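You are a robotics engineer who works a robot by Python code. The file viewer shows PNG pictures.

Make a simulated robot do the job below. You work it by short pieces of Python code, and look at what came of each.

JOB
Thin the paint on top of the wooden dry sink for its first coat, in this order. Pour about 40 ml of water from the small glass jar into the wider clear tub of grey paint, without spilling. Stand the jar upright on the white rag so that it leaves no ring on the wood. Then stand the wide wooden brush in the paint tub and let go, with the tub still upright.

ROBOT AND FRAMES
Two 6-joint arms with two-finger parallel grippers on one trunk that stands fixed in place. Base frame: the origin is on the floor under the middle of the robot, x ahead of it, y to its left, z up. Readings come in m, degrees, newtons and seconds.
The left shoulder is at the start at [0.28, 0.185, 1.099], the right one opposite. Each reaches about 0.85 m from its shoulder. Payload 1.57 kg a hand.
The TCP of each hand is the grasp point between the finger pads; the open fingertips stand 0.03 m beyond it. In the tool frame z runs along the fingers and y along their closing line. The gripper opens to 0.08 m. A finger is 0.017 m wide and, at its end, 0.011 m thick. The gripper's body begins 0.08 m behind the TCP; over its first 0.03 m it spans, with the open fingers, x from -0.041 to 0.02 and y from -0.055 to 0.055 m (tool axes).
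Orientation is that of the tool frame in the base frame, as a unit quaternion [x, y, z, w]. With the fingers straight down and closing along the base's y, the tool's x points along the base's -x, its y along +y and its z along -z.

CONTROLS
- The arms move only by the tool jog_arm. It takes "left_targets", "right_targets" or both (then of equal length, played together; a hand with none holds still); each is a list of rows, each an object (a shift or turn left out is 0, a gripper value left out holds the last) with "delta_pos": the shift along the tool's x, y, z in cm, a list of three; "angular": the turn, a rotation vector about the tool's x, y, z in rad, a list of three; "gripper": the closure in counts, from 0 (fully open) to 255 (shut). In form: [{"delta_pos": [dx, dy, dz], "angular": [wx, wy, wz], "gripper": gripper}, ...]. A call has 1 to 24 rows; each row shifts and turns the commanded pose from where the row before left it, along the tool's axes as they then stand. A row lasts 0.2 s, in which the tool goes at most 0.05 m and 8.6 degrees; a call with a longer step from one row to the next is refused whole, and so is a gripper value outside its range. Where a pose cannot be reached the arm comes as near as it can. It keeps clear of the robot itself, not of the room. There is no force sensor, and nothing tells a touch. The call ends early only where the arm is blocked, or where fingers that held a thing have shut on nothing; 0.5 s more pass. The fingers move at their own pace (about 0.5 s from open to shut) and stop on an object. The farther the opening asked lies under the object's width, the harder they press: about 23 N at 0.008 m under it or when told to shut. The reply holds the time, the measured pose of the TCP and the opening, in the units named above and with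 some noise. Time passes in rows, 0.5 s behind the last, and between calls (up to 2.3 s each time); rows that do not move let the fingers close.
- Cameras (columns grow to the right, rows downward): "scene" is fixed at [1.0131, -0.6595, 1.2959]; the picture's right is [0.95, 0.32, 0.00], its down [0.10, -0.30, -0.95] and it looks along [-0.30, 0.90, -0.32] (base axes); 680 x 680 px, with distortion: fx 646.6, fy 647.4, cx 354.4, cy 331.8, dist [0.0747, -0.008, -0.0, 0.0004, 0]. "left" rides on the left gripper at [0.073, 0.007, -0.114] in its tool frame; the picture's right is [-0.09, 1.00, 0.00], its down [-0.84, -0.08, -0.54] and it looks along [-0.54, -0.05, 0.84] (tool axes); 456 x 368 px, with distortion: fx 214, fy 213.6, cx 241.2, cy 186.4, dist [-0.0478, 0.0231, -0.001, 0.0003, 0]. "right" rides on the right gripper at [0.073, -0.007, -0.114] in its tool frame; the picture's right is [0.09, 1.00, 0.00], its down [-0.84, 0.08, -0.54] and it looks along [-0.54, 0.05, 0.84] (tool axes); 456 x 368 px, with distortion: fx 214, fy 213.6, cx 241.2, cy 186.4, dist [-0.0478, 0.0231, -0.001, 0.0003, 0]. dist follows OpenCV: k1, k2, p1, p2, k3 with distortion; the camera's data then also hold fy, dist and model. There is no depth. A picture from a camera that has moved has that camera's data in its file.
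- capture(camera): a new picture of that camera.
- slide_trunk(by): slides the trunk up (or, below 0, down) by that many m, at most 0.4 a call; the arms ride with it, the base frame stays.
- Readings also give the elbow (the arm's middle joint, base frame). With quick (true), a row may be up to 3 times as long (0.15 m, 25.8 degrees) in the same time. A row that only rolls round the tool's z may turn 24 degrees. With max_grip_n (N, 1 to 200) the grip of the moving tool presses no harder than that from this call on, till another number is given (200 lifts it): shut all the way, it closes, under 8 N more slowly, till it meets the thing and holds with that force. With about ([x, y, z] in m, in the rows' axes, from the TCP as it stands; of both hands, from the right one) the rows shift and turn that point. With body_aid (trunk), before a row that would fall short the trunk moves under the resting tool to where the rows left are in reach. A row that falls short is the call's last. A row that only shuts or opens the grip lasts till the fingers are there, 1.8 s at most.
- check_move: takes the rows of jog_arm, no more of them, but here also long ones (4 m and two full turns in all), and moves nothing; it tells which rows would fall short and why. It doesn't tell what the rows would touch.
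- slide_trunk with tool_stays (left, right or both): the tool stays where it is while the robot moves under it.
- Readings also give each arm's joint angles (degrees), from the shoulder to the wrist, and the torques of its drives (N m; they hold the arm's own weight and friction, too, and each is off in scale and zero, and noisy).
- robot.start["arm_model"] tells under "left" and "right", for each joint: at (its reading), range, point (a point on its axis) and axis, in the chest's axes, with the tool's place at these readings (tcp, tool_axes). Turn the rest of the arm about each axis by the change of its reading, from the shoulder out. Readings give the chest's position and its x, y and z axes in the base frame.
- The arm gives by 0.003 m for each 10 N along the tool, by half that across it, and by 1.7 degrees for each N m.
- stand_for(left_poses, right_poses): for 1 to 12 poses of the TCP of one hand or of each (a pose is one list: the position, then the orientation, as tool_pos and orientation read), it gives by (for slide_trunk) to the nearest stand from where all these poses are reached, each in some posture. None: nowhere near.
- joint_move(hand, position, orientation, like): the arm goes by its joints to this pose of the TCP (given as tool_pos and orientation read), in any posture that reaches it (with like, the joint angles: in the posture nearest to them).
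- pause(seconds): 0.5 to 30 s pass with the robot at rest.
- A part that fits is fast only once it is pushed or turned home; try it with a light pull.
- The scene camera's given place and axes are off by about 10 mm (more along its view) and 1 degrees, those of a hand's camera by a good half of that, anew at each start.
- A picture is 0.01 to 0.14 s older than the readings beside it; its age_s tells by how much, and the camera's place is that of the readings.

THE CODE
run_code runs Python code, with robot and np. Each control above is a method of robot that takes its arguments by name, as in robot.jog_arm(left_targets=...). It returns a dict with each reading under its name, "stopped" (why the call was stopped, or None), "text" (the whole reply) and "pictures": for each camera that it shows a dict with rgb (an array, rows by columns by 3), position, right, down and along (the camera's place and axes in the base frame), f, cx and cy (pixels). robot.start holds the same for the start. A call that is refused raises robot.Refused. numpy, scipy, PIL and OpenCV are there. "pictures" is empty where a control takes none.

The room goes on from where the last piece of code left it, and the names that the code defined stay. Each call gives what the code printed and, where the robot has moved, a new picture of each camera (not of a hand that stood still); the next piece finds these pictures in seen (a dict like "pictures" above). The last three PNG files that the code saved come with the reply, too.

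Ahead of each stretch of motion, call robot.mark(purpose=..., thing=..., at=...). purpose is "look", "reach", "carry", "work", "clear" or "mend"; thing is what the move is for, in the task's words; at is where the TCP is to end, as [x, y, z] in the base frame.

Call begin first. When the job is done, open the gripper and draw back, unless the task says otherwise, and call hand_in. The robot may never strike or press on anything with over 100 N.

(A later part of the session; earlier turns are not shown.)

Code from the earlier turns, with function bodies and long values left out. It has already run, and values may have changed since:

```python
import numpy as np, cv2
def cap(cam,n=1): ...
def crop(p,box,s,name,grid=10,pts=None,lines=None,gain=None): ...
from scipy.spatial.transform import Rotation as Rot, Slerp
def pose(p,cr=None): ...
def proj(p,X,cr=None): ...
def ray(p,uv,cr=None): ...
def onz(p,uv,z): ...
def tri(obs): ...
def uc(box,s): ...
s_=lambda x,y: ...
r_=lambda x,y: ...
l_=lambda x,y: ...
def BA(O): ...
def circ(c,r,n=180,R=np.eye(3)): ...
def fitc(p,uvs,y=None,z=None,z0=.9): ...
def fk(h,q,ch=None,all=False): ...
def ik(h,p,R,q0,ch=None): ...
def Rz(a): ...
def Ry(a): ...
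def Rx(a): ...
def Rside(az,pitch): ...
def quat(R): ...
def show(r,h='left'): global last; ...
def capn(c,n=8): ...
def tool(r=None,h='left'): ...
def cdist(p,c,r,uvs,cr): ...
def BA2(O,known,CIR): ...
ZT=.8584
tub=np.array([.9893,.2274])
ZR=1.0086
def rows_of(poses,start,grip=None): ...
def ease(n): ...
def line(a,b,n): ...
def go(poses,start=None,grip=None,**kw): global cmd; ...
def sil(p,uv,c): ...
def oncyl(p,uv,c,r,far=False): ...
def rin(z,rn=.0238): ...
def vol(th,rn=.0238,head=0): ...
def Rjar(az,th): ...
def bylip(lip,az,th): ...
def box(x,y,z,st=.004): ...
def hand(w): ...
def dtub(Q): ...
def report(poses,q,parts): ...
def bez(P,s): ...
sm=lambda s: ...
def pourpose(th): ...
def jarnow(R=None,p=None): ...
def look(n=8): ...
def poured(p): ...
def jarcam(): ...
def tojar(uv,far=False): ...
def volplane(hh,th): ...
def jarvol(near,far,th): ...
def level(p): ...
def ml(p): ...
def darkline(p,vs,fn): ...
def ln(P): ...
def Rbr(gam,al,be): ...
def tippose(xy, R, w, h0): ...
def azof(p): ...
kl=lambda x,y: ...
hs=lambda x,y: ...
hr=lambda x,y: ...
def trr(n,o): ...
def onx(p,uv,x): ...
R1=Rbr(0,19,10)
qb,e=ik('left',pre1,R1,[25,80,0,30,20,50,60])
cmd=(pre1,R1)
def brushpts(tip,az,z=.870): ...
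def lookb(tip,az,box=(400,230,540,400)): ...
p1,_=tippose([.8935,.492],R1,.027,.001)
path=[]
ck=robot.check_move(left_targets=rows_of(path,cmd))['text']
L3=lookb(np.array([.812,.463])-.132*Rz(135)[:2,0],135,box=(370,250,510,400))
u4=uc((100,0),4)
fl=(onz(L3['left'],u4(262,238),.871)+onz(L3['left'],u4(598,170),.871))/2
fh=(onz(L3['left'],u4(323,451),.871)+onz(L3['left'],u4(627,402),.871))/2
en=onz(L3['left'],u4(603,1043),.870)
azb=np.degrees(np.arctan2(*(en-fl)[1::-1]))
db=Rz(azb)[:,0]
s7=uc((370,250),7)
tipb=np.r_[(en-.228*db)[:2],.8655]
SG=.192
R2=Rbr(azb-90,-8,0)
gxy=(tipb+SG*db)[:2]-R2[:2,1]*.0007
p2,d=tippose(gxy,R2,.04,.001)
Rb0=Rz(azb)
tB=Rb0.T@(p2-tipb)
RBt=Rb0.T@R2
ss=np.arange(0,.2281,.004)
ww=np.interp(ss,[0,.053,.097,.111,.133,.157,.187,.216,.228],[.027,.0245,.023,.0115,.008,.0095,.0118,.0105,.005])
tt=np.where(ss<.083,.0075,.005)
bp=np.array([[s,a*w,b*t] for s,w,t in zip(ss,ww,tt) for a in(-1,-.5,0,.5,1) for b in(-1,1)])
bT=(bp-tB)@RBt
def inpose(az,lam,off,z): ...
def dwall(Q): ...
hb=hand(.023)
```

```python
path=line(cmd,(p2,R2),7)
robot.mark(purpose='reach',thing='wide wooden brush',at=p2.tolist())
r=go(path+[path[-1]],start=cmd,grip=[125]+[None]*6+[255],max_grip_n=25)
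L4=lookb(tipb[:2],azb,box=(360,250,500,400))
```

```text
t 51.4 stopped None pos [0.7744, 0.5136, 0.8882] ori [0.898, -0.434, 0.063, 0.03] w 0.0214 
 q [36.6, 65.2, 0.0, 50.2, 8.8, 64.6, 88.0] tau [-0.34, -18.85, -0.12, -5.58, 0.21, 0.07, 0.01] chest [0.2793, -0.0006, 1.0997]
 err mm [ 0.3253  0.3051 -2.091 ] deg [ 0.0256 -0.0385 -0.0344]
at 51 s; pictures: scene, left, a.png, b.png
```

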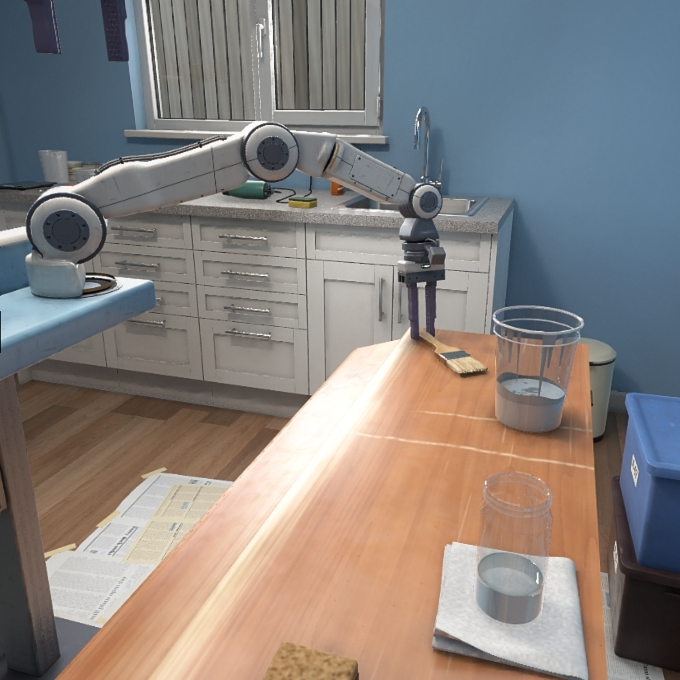

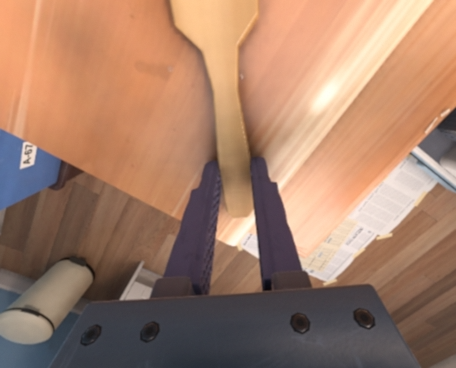

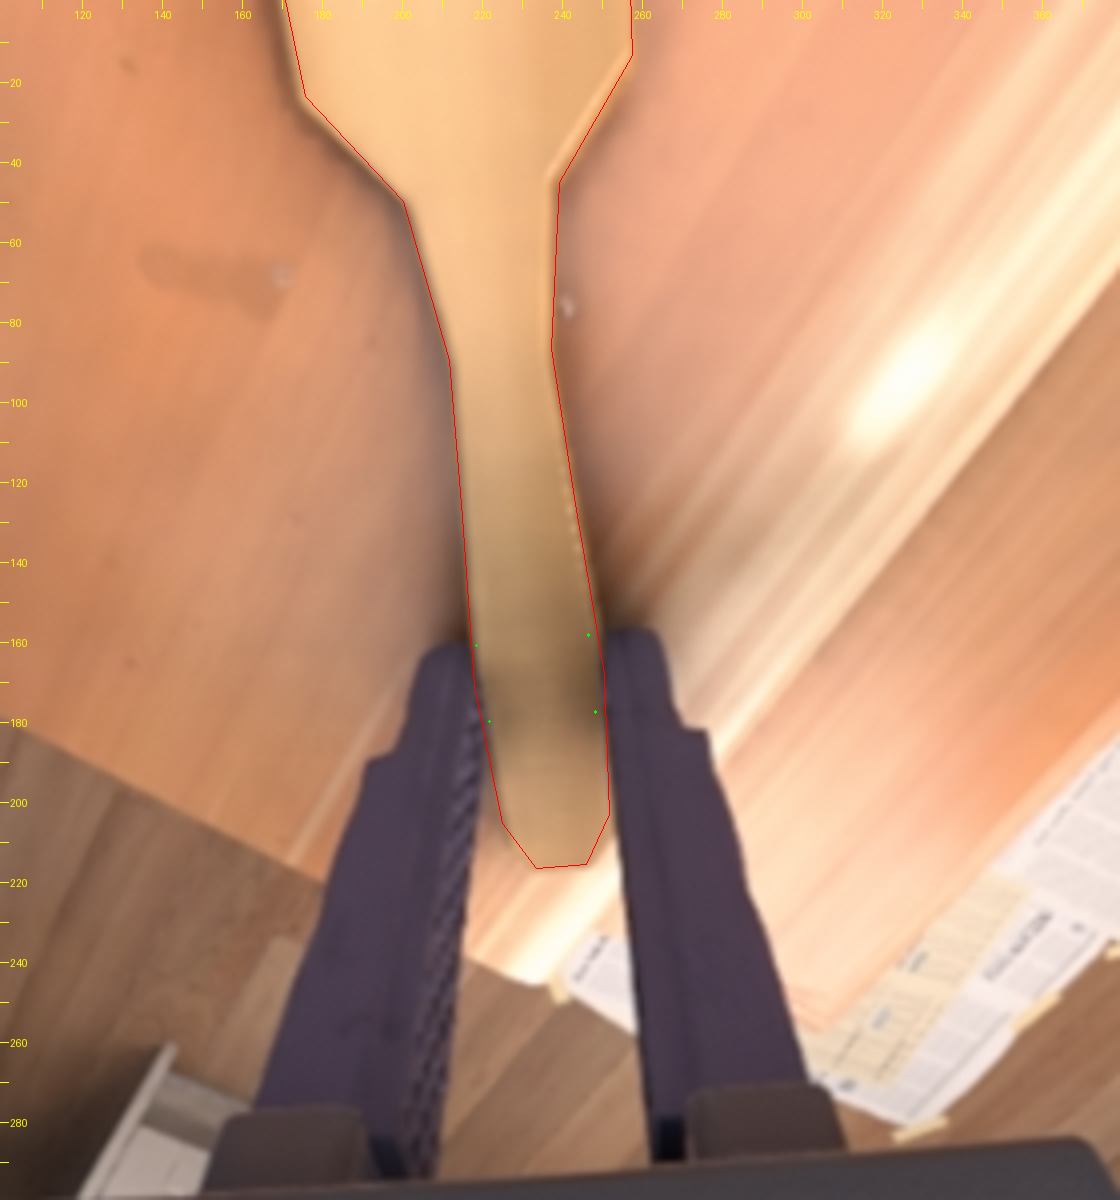

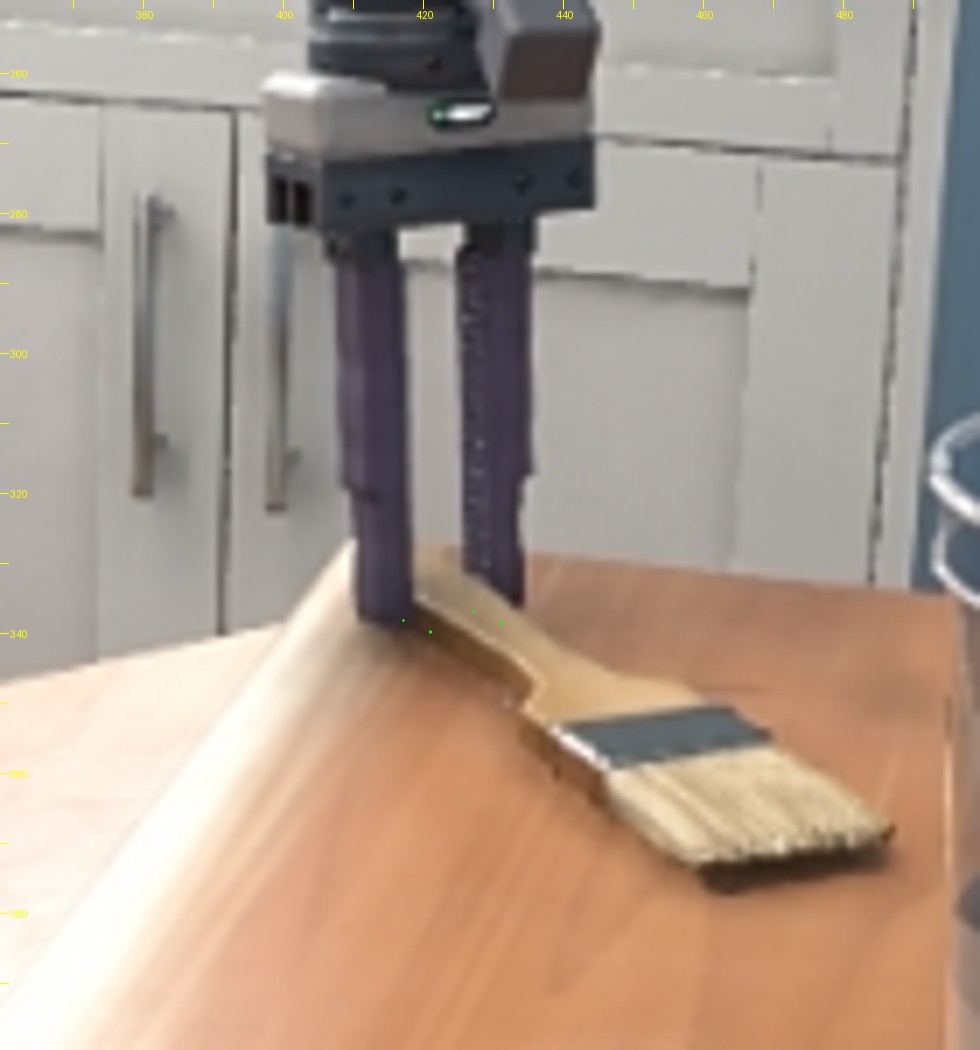

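```python
AZI=30;pa,Ra=inpose(AZI,9,0,ZR+.022)
w0=p2-.225*R2[:,2];w1=pa-.225*Ra[:,2]
sl=Slerp([0,1],Rot.from_matrix([R2,Ra]));print(np.degrees(np.linalg.norm(Rot.from_matrix(R2.T@Ra).as_rotvec())))
N=24;path=[];q=np.array(last['left_joint angles'])
for u in np.arange(1,N+1)/N:
    s=sm(u);R=sl(s).as_matrix();p=bez([p2,p2+[.01,-.01,.2],pa+[-.12,.12,.015],pa],s);path.append((p,R))
report(path,q,{**hb,'brush':bT})
print([((p+R@RBt.T@(-tB))).round(2).tolist() for p,R in path[::3]])
rw=rows_of(path,cmd);print(max(np.linalg.norm(x['delta_pos']) for x in rw),max(np.degrees(np.linalg.norm(x['angular'])) for x in rw),robot.check_move(left_targets=rw)['text'])
```

```text
120.44692804442187
[0.774 0.513 0.893] [37. 65.  0. 50.  9. 65. 88.] 0.0 {'fing': (297, 4), 'body': (277, 108), 'cam': (213, 141), 'brush': (114, 1)}
[0.775 0.513 0.902] [36. 63.  0. 52.  8. 64. 87.] 0.0 {'fing': (296, 12), 'body': (274, 117), 'cam': (210, 149), 'brush': (113, 7)}
[0.776 0.511 0.916] [35. 61.  0. 54.  6. 63. 87.] 0.0 {'fing': (292, 26), 'body': (270, 132), 'cam': (206, 161), 'brush': (111, 15)}
[0.778 0.509 0.934] [34. 57.  0. 57.  4. 61. 86.] 0.0 {'fing': (285, 43), 'body': (265, 149), 'cam': (201, 176), 'brush': (107, 25)}
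[0.78  0.505 0.956] [33. 54.  0. 60.  2. 59. 85.] 0.0 {'fing': (275, 64), 'body': (258, 169), 'cam': (196, 194), 'brush': (101, 38)}
[0.784 0.499 0.98 ] [31. 50.  0. 63. -2. 57. 85.] 0.0 {'fing': (264, 88), 'body': (252, 190), 'cam': (193, 212), 'brush': (95, 51)}
[0.79  0.49  1.007] [29. 46.  0. 66. -5. 56. 84.] 0.0 {'fing': (252, 113), 'body': (246, 212), 'cam': (190, 230), 'brush': (88, 65)}
[0.797 0.48  1.034] [27. 43.  0. 68. -9. 54. 84.] 0.0 {'fing': (239, 140), 'body': (238, 234), 'cam': (190, 247), 'brush': (80, 79)}
[0.806 0.466 1.062] [ 24.  39.   0.  70. -14.  52.  84.] 0.0 {'fing': (227, 167), 'body': (232, 256), 'cam': (191, 263), 'brush': (73, 93)}
[0.817 0.451 1.089] [ 21.  36.   0.  71. -19.  51.  84.] 0.0 {'fing': (215, 194), 'body': (228, 277), 'cam': (194, 278), 'brush': (65, 106)}
[0.829 0.433 1.115] [ 18.  34.   0.  72. -24.  49.  85.] 0.0 {'fing': (203, 220), 'body': (227, 297), 'cam': (197, 291), 'brush': (57, 118)}
[0.843 0.413 1.139] [ 14.  32.   0.  73. -30.  48.  85.] 0.0 {'fing': (193, 245), 'body': (229, 315), 'cam': (200, 301), 'brush': (48, 129)}
[0.858 0.392 1.161] [ 11.  31.   0.  73. -35.  47.  86.] 0.0 {'fing': (186, 268), 'body': (232, 331), 'cam': (203, 310), 'brush': (38, 139)}
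[0.875 0.37  1.18 ] [  7.  31.   0.  72. -41.  46.  86.] 0.0 {'fing': (183, 288), 'body': (235, 344), 'cam': (203, 315), 'brush': (29, 147)}
[0.891 0.348 1.195] [  4.  31.   0.  72. -47.  45.  87.] 0.0 {'fing': (183, 305), 'body': (237, 355), 'cam': (203, 319), 'brush': (22, 154)}
[0.908 0.327 1.207] [  2.  31.   0.  71. -53.  44.  87.] 0.0 {'fing': (185, 319), 'body': (238, 363), 'cam': (200, 320), 'brush': (21, 160)}
[0.925 0.307 1.217] [ -1.  33.   0.  70. -58.  42.  88.] 0.0 {'fing': (188, 331), 'body': (237, 368), 'cam': (196, 320), 'brush': (20, 164)}
[0.941 0.288 1.223] [ -2.  34.   0.  68. -63.  41.  88.] 0.0 {'fing': (191, 339), 'body': (234, 372), 'cam': (190, 318), 'brush': (18, 167)}
[0.956 0.271 1.226] [ -4.  35.   0.  67. -67.  40.  88.] 0.0 {'fing': (194, 345), 'body': (231, 374), 'cam': (184, 315), 'brush': (17, 169)}
[0.969 0.257 1.228] [ -5.  37.   0.  66. -71.  38.  88.] 0.0 {'fing': (196, 348), 'body': (228, 374), 'cam': (177, 312), 'brush': (18, 171)}
[0.98  0.245 1.228] [ -6.  38.   0.  64. -74.  37.  89.] 0.0 {'fing': (198, 350), 'body': (225, 373), 'cam': (171, 308), 'brush': (19, 171)}
[0.988 0.237 1.228] [ -6.  40.   0.  63. -77.  36.  89.] 0.0 {'fing': (199, 351), 'body': (222, 370), 'cam': (166, 305), 'brush': (19, 171)}
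[0.993 0.232 1.228] [ -7.  40.   0.  63. -79.  36.  89.] 0.0 {'fing': (199, 352), 'body': (221, 368), 'cam': (163, 303), 'brush': (19, 171)}
[0.995 0.23  1.227] [ -7.  41.   0.  62. -79.  36.  89.] 0.0 {'fing': (199, 352), 'body': (220, 368), 'cam': (162, 303), 'brush': (19, 171)}
[[0.89, 0.36, 0.87], [0.88, 0.35, 0.89], [0.87, 0.32, 0.94], [0.86, 0.29, 0.98], [0.87, 0.27, 1.01], [0.9, 0.25, 1.03], [0.95, 0.23, 1.03], [0.98, 0.23, 1.03]]
3.4130957296660065 7.510507231936598 every row is in reach
at 51 s; pictures: scene
```

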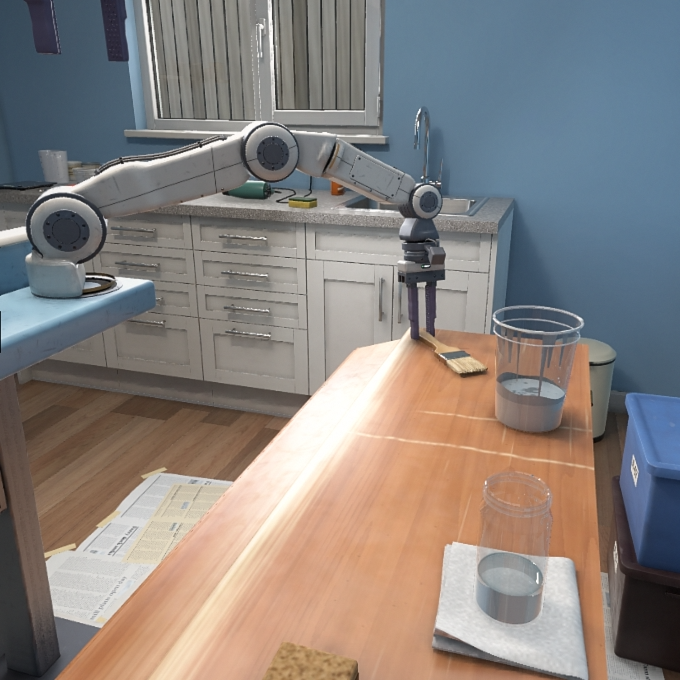

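```python
path=[]
for u in np.arange(1,N+1)/N:
    s=sm(u);R=sl(s).as_matrix();p=bez([p2,p2+[.01,-.01,.21],pa+[-.12,.12,.035],pa],s);path.append((p,R))
robot.mark(purpose='carry',thing='wide wooden brush into the paint tub',at=pa.tolist())
r=go(path,start=cmd)
def lookc():
    Lk={'scene':capn('scene',4),'left':capn('left',4)};p,R=tool();Rb=R@RBt.T;tip=p-Rb@tB;print('tip',tip)
    W=tip+brushpts([0,0],0,z=.0045)@Rb.T
    crop(Lk['left'],(0,0,456,300),3,'a.png',lines=[proj(Lk['left'],W[2:-3])])
    crop(Lk['scene'],(420,110,630,445),4,'b.png',lines=[proj(Lk['scene'],tip+brushpts([0,0],0,z=0)@Rb.T)],pts=proj(Lk['scene'],circ([*tub,ZR],.0575,40)));return Lk
L5=lookc()
```

```text
t 56.7 stopped None pos [0.9956, 0.229, 1.2273] ori [-0.209, 0.776, 0.155, 0.574] w 0.0213 
 q [-6.9, 40.6, 0.0, 62.7, -79.3, 35.7, 89.3] tau [-0.36, -17.52, -0.08, -6.76, -0.8, 0.04, 0.0] chest [0.2793, -0.0007, 1.0996]
 err mm [ 0.6909 -0.8301 -0.1168] deg [0.026  0.027  0.1742]
tip [0.9899 0.2266 1.0305]
at 57 s; pictures: scene, left, a.png, b.png
```

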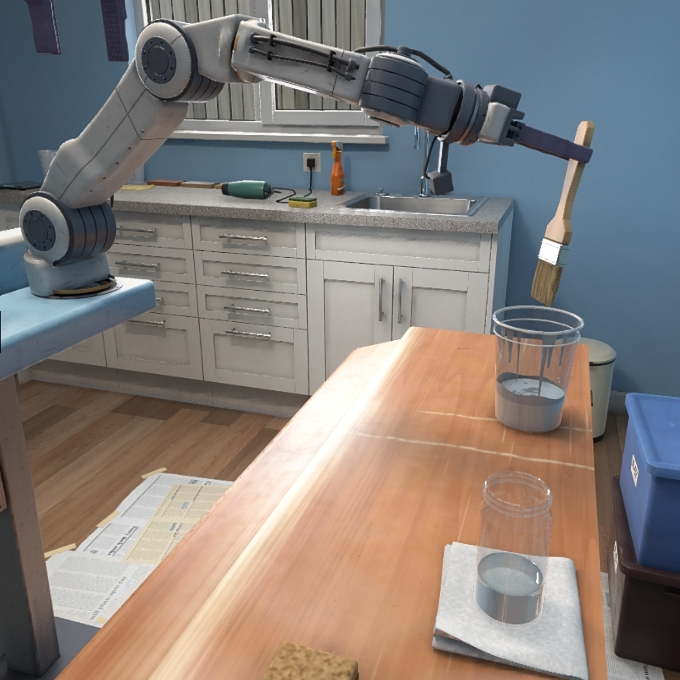

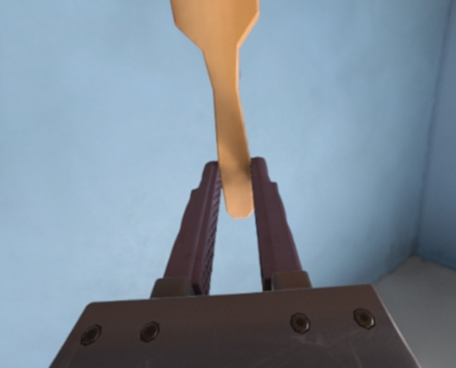

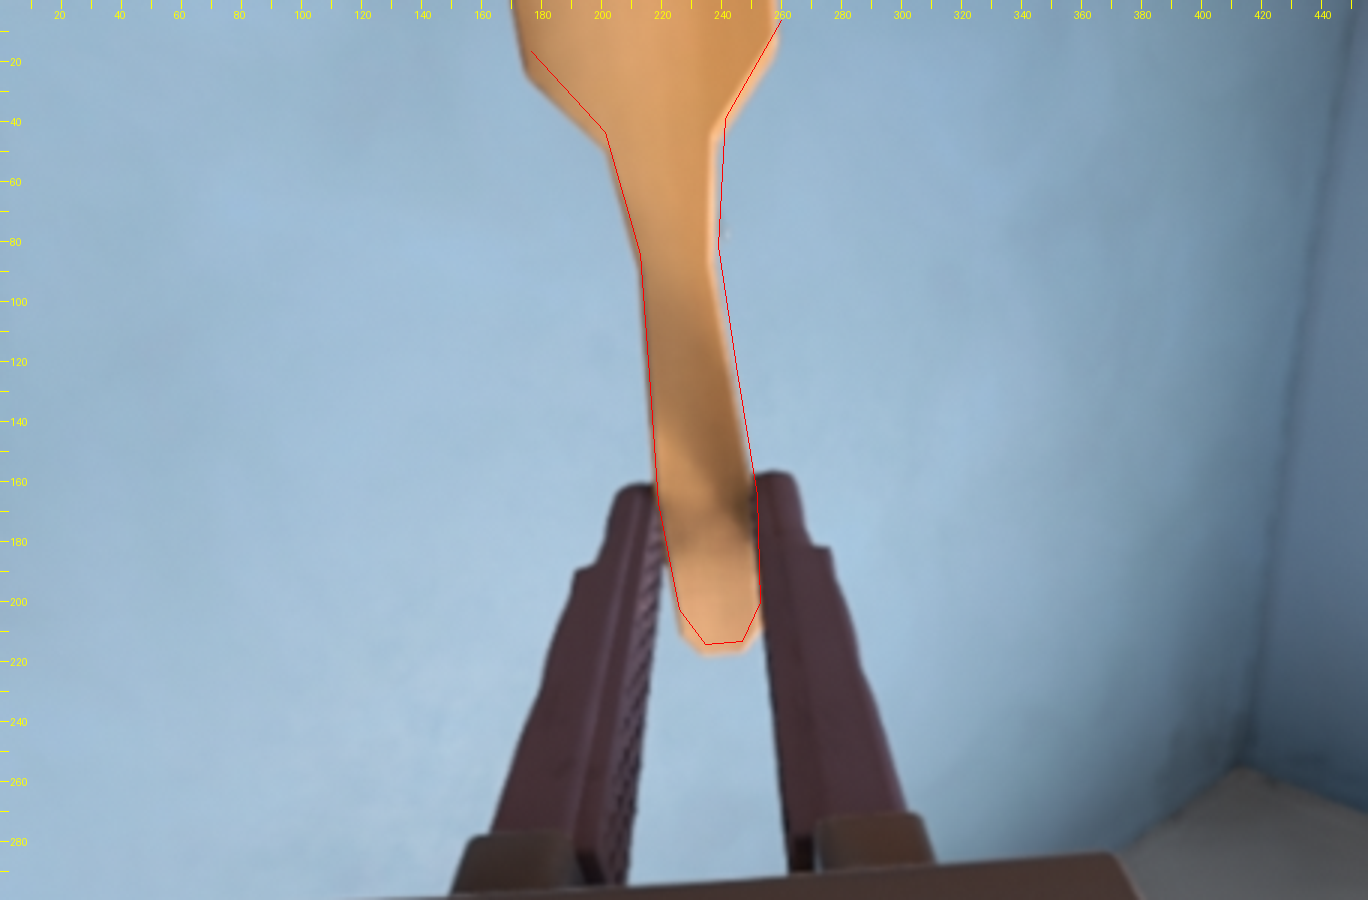

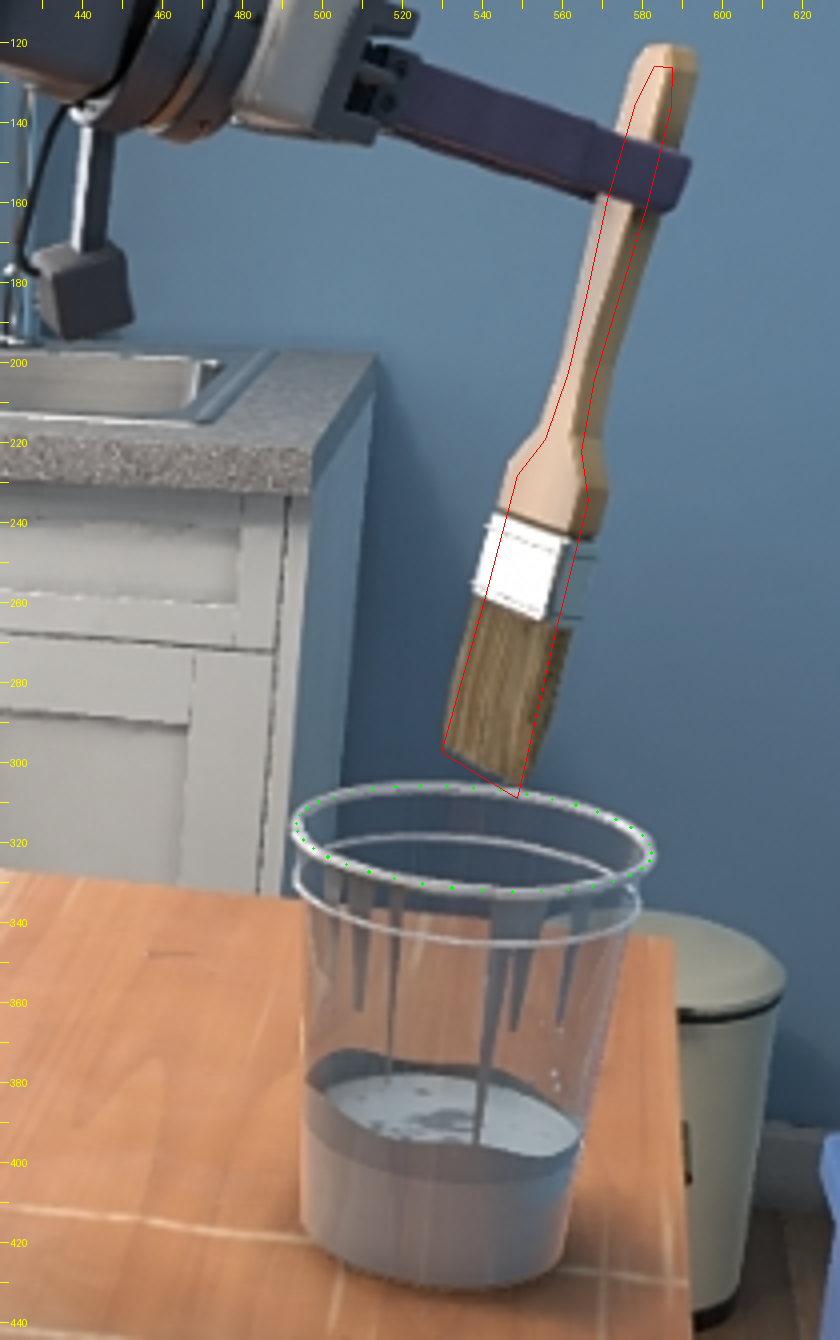

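```python
path=[inpose(AZI,9+13*s**1.5,-.016*s**1.5,ZR+.022+(ZT+.0045-ZR-.022)*s) for s in ease(14)]
print([round(dwall(p+bT@R.T)*1000) for p,R in path])
robot.mark(purpose='carry',thing='wide wooden brush into the paint tub',at=path[-1][0].tolist())
r=go(path,start=cmd)
def lookc():
    Lk={'scene':capn('scene',3),'left':capn('left',3)};p,R=tool();Rb=R@RBt.T;tip=p-Rb@tB;print('tip',tip)
    W=tip+brushpts([0,0],0,z=.0045)@Rb.T
    crop(Lk['left'],(0,0,456,300),3,'a.png',pts=proj(Lk['left'],circ([*tub,ZR],.0575,60)))
    crop(Lk['scene'],(440,230,640,445),5,'b.png',pts=proj(Lk['scene'],circ([*tub,ZR],.0575,40)));return Lk
L6=lookc()
```

```text
[32, 29, 28, 27, 25, 23, 21, 19, 17, 15, 13, 10, 6, 5]
t 59.8 stopped None pos [1.0184, 0.2441, 1.0536] ori [-0.222, 0.837, 0.13, 0.483] w 0.0214 
 q [-3.9, 55.8, 0.0, 58.8, -72.3, 30.4, 87.9] tau [0.27, -19.38, -0.05, -6.55, -0.62, -0.05, 0.06] chest [0.2793, -0.0007, 1.0996]
 err mm [-0.8604  0.2106  0.2937] deg [ 0.169   0.0702 -0.1858]
tip [0.9743 0.2203 0.8632]
at 60 s; pictures: scene, left, a.png, b.png
```

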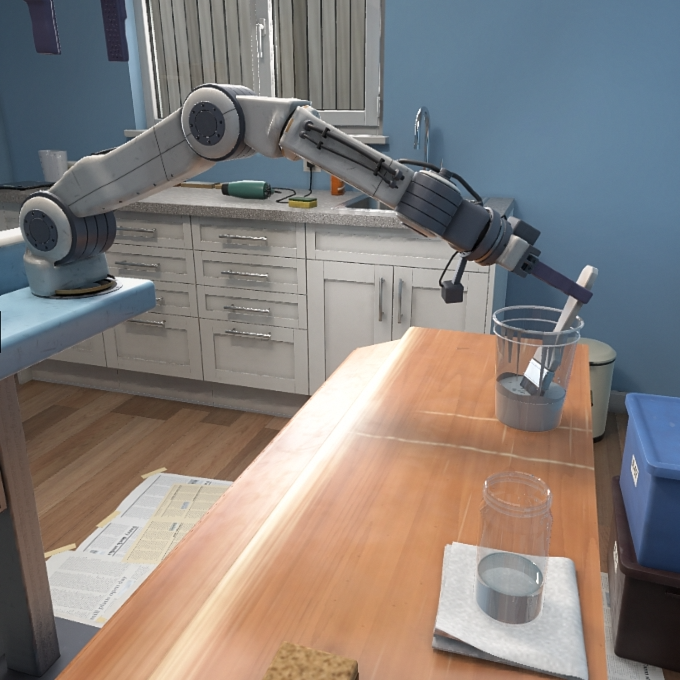

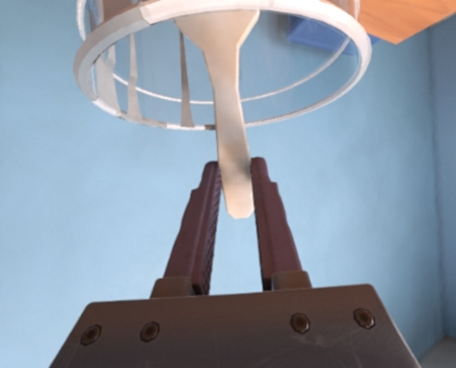

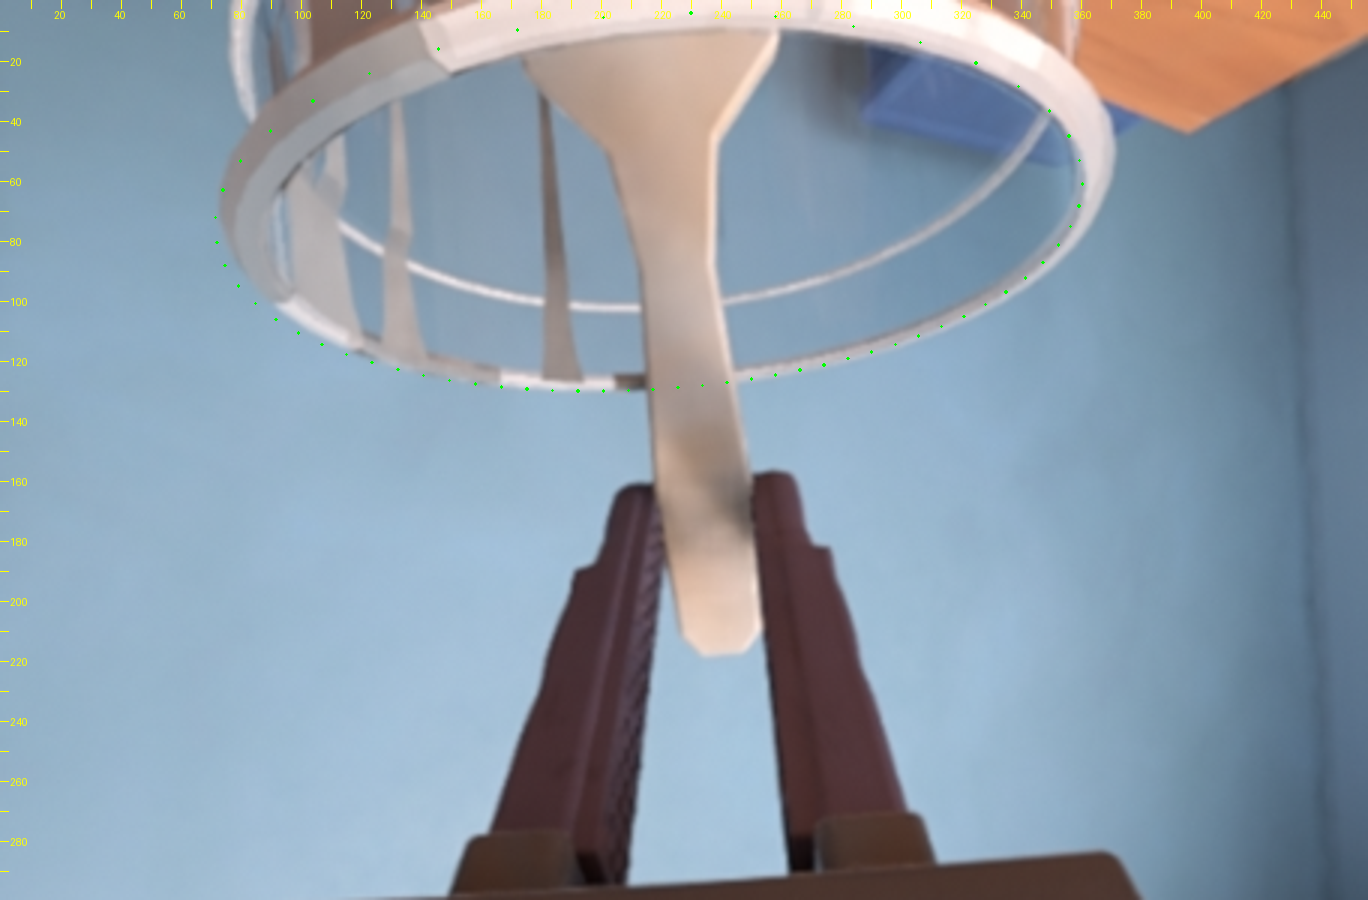

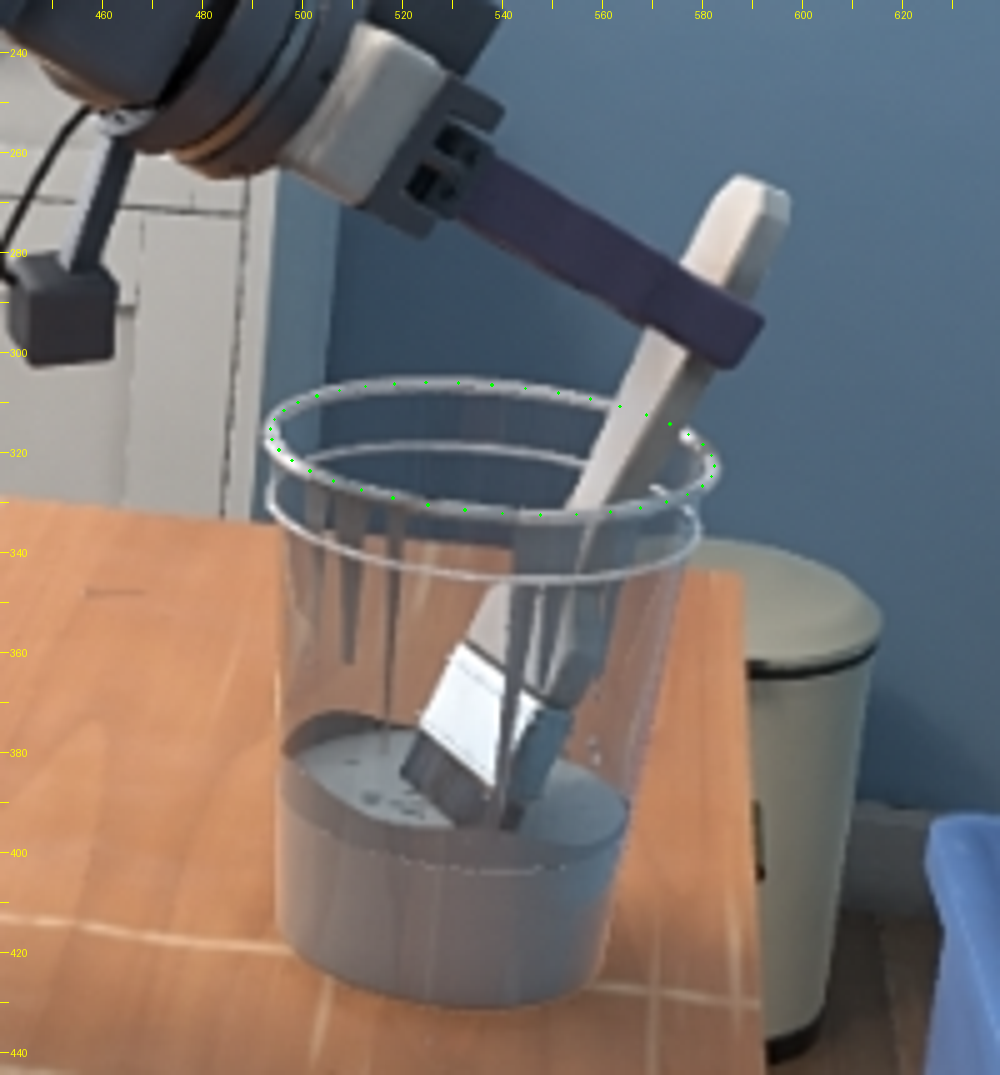

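```python
tg=inpose(AZI,22.5,-.016,ZT+.0015)
robot.mark(purpose='carry',thing='wide wooden brush into the paint tub',at=tg[0].tolist())
r=go(line(cmd,tg,2),start=cmd)
L7=lookc()
```

```text
t 60.6 stopped None pos [1.021, 0.2449, 1.0513] ori [-0.225, 0.838, 0.127, 0.48] w 0.0214 
 q [-3.6, 56.2, 0.0, 58.1, -70.7, 30.1, 86.7] tau [0.11, -17.94, 0.06, -5.78, -0.23, -0.04, 0.0] chest [0.2793, -0.0007, 1.0997]
 err mm [0.3023 0.1808 1.4389] deg [-0.1267 -0.1415 -0.0447]
tip [0.9762 0.2192 0.8613]
at 61 s; pictures: scene, a.png, b.png
```

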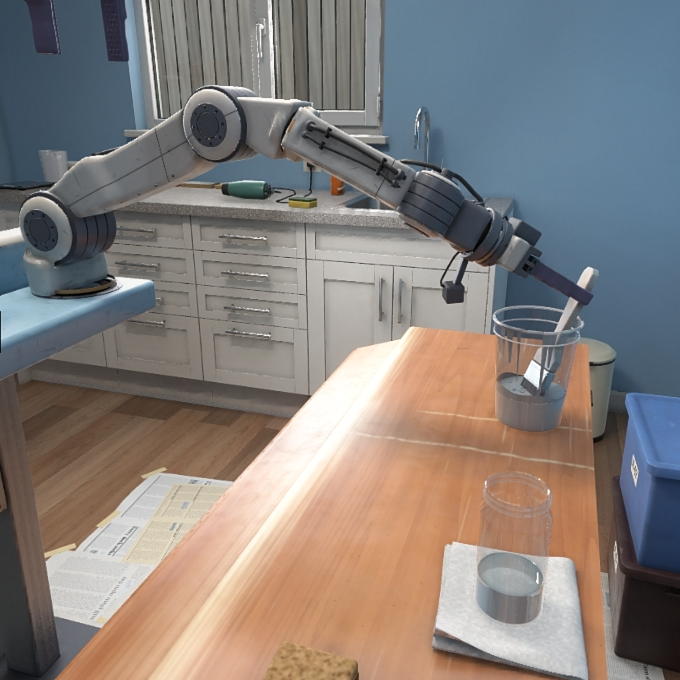

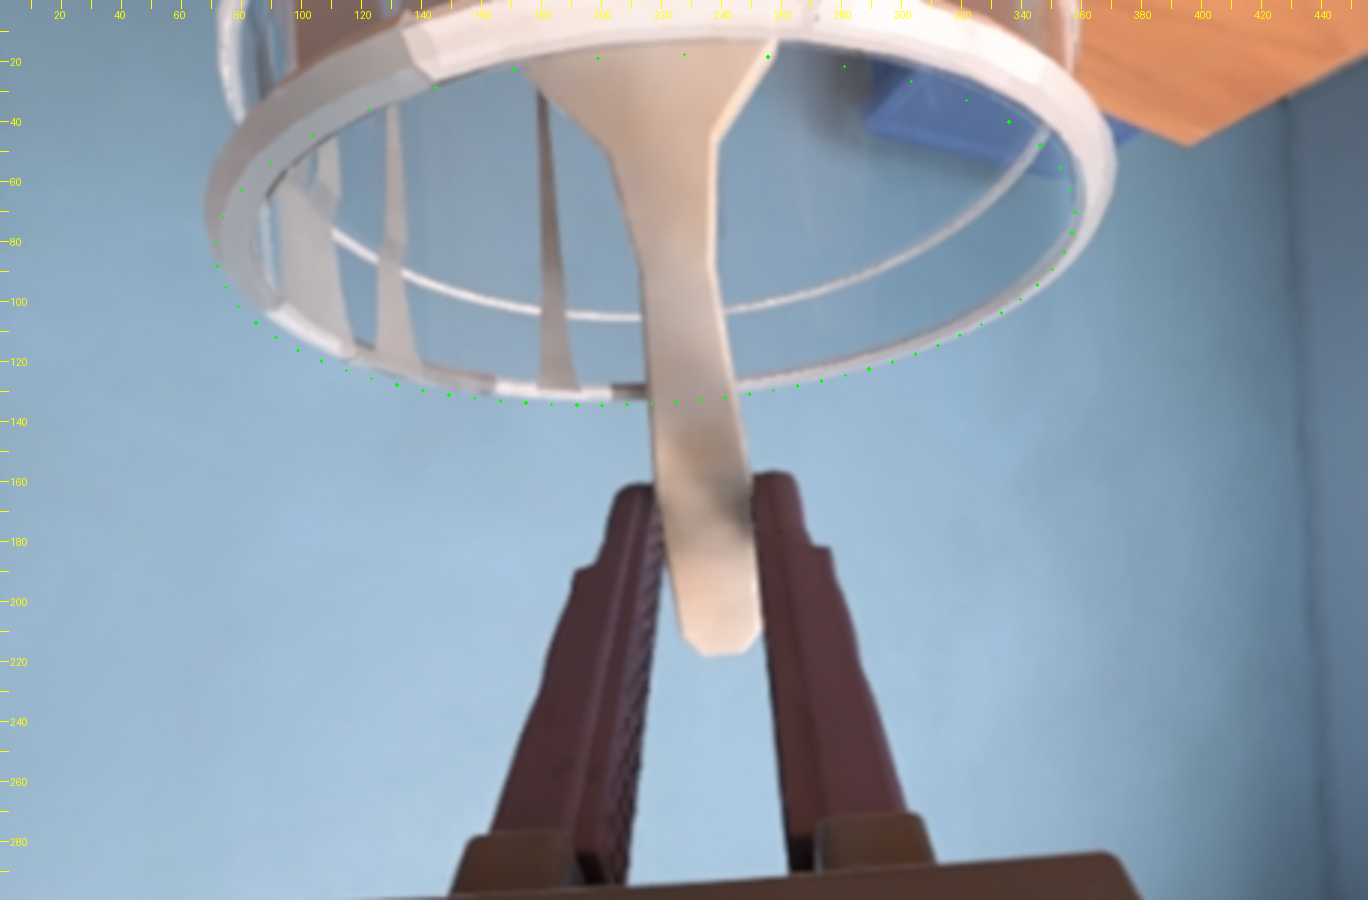

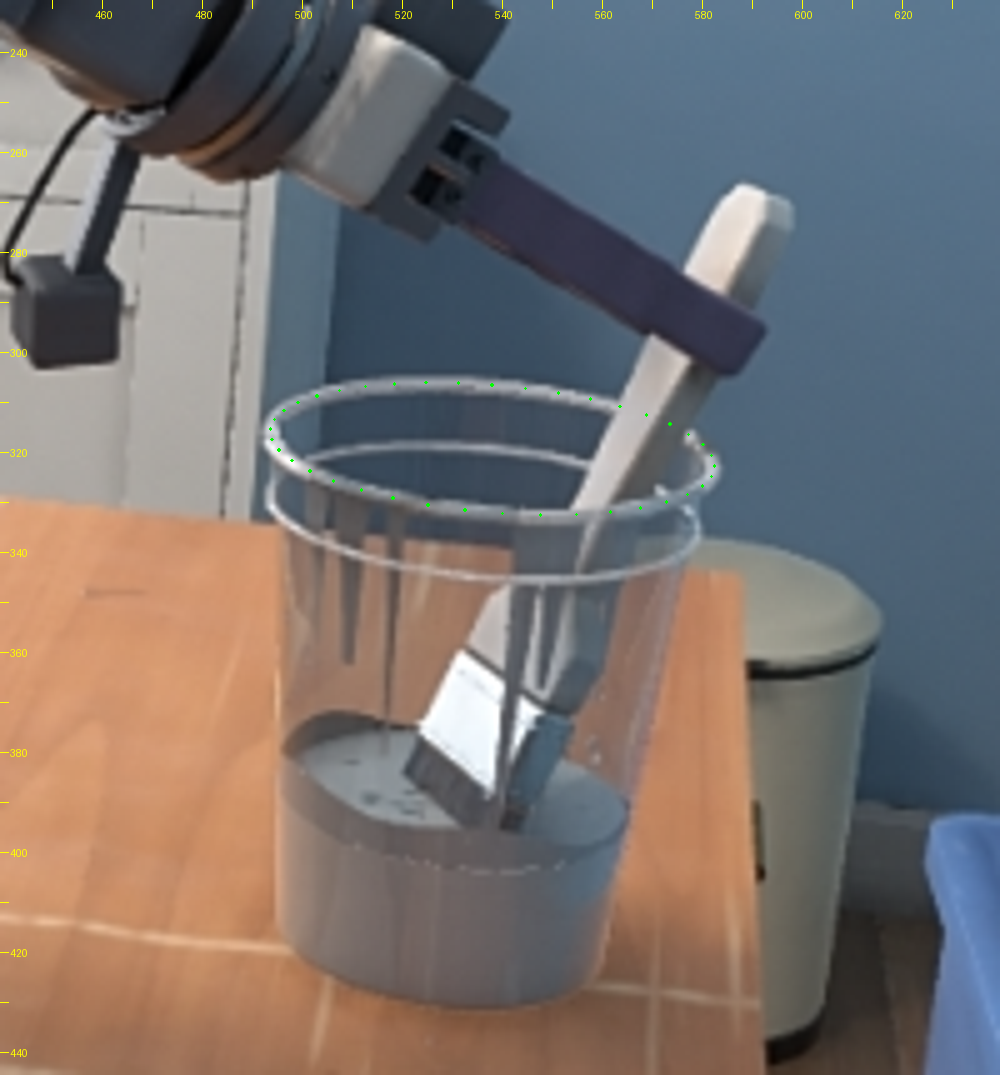

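```python
pb=cmd[0]-.13*cmd[1][:,2]+[-.04,.01,.02]
path=[cmd]+line(cmd,(pb,cmd[1]),8)
report(path[::2],last['left_joint angles'],hand(.08))
robot.mark(purpose='clear',thing='wide wooden brush',at=pb.tolist())
r=go(path,start=cmd,grip=[0]+[None]*8)
Z=capn('scene',6);crop(Z,(400,240,640,680),2.6,'a.png',pts=proj(Z,circ([*tub,ZR],.0575,40)))
Zr=capn('right',4);crop(Zr,(90,20,456,270),3,'b.png')
```

```text
[1.021 0.245 1.05 ] [ -4.  57.   0.  57. -70.  31.  86.] 0.0 {'fing': (19, 168), 'body': (61, 213), 'cam': (38, 156)}
[1.001 0.238 1.062] [ -4.  51.   0.  65. -75.  30.  92.] 0.0 {'fing': (29, 181), 'body': (74, 226), 'cam': (62, 169)}
[0.952 0.222 1.093] [ -7.  40.   0.  80. -81.  31. 100.] 0.0 {'fing': (59, 211), 'body': (118, 256), 'cam': (121, 199)}
[0.904 0.205 1.123] [ -9.  31.   0.  92. -83.  33. 104.] 0.0 {'fing': (90, 242), 'body': (171, 286), 'cam': (179, 229)}
[0.884 0.199 1.136] [-11.  27.   0.  96. -82.  35. 104.] 0.0 {'fing': (105, 254), 'body': (194, 299), 'cam': (204, 242)}
t 63.3 stopped None pos [0.8818, 0.1992, 1.1345] ori [-0.224, 0.84, 0.126, 0.478] w 0.0802 
 q [-10.6, 26.4, 0.0, 96.4, -82.8, 34.2, 104.9] tau [-0.21, -14.22, -0.06, -5.88, -0.44, 0.32, -0.02] chest [0.2793, -0.0007, 1.0996]
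 err mm [-1.8927  0.4867 -1.3411] deg [-0.2488  0.1496 -0.2177]
at 63 s; pictures: scene, left, a.png, b.png
```

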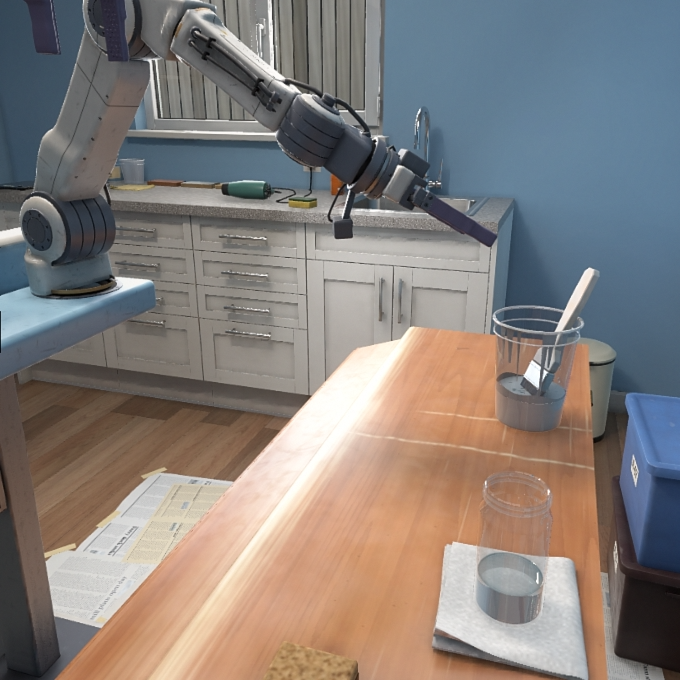

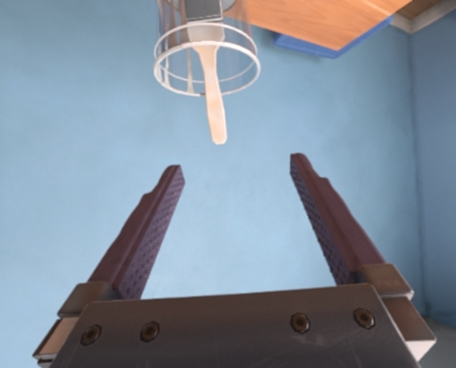

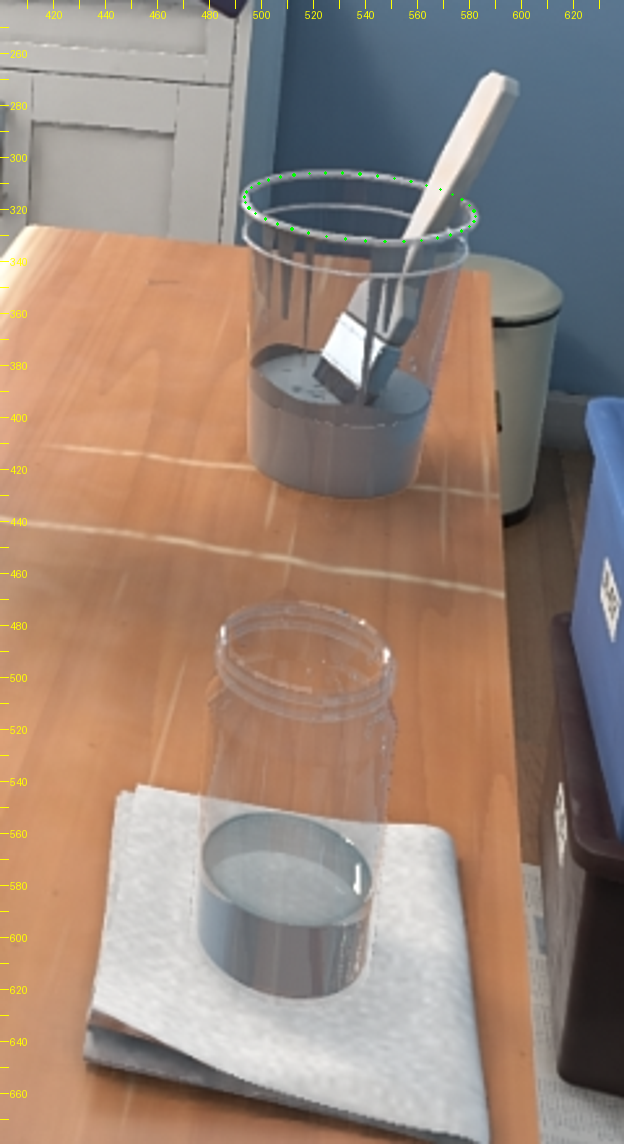

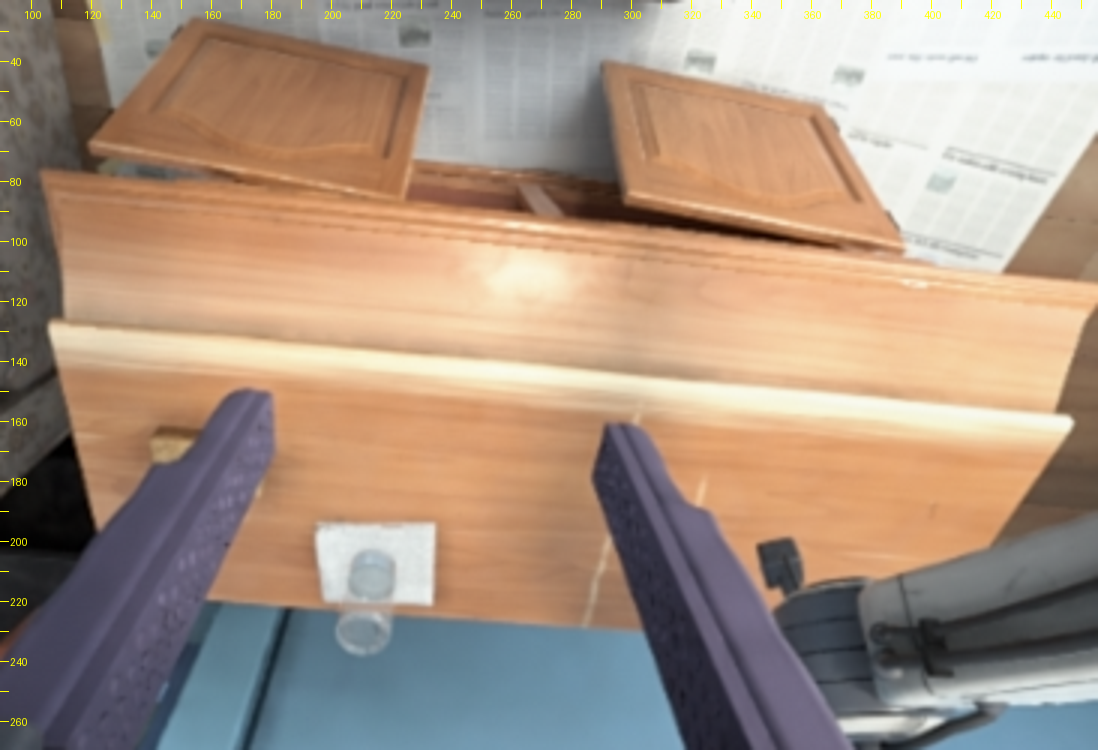

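Request:
hand_in()

```text
Handed in.
```

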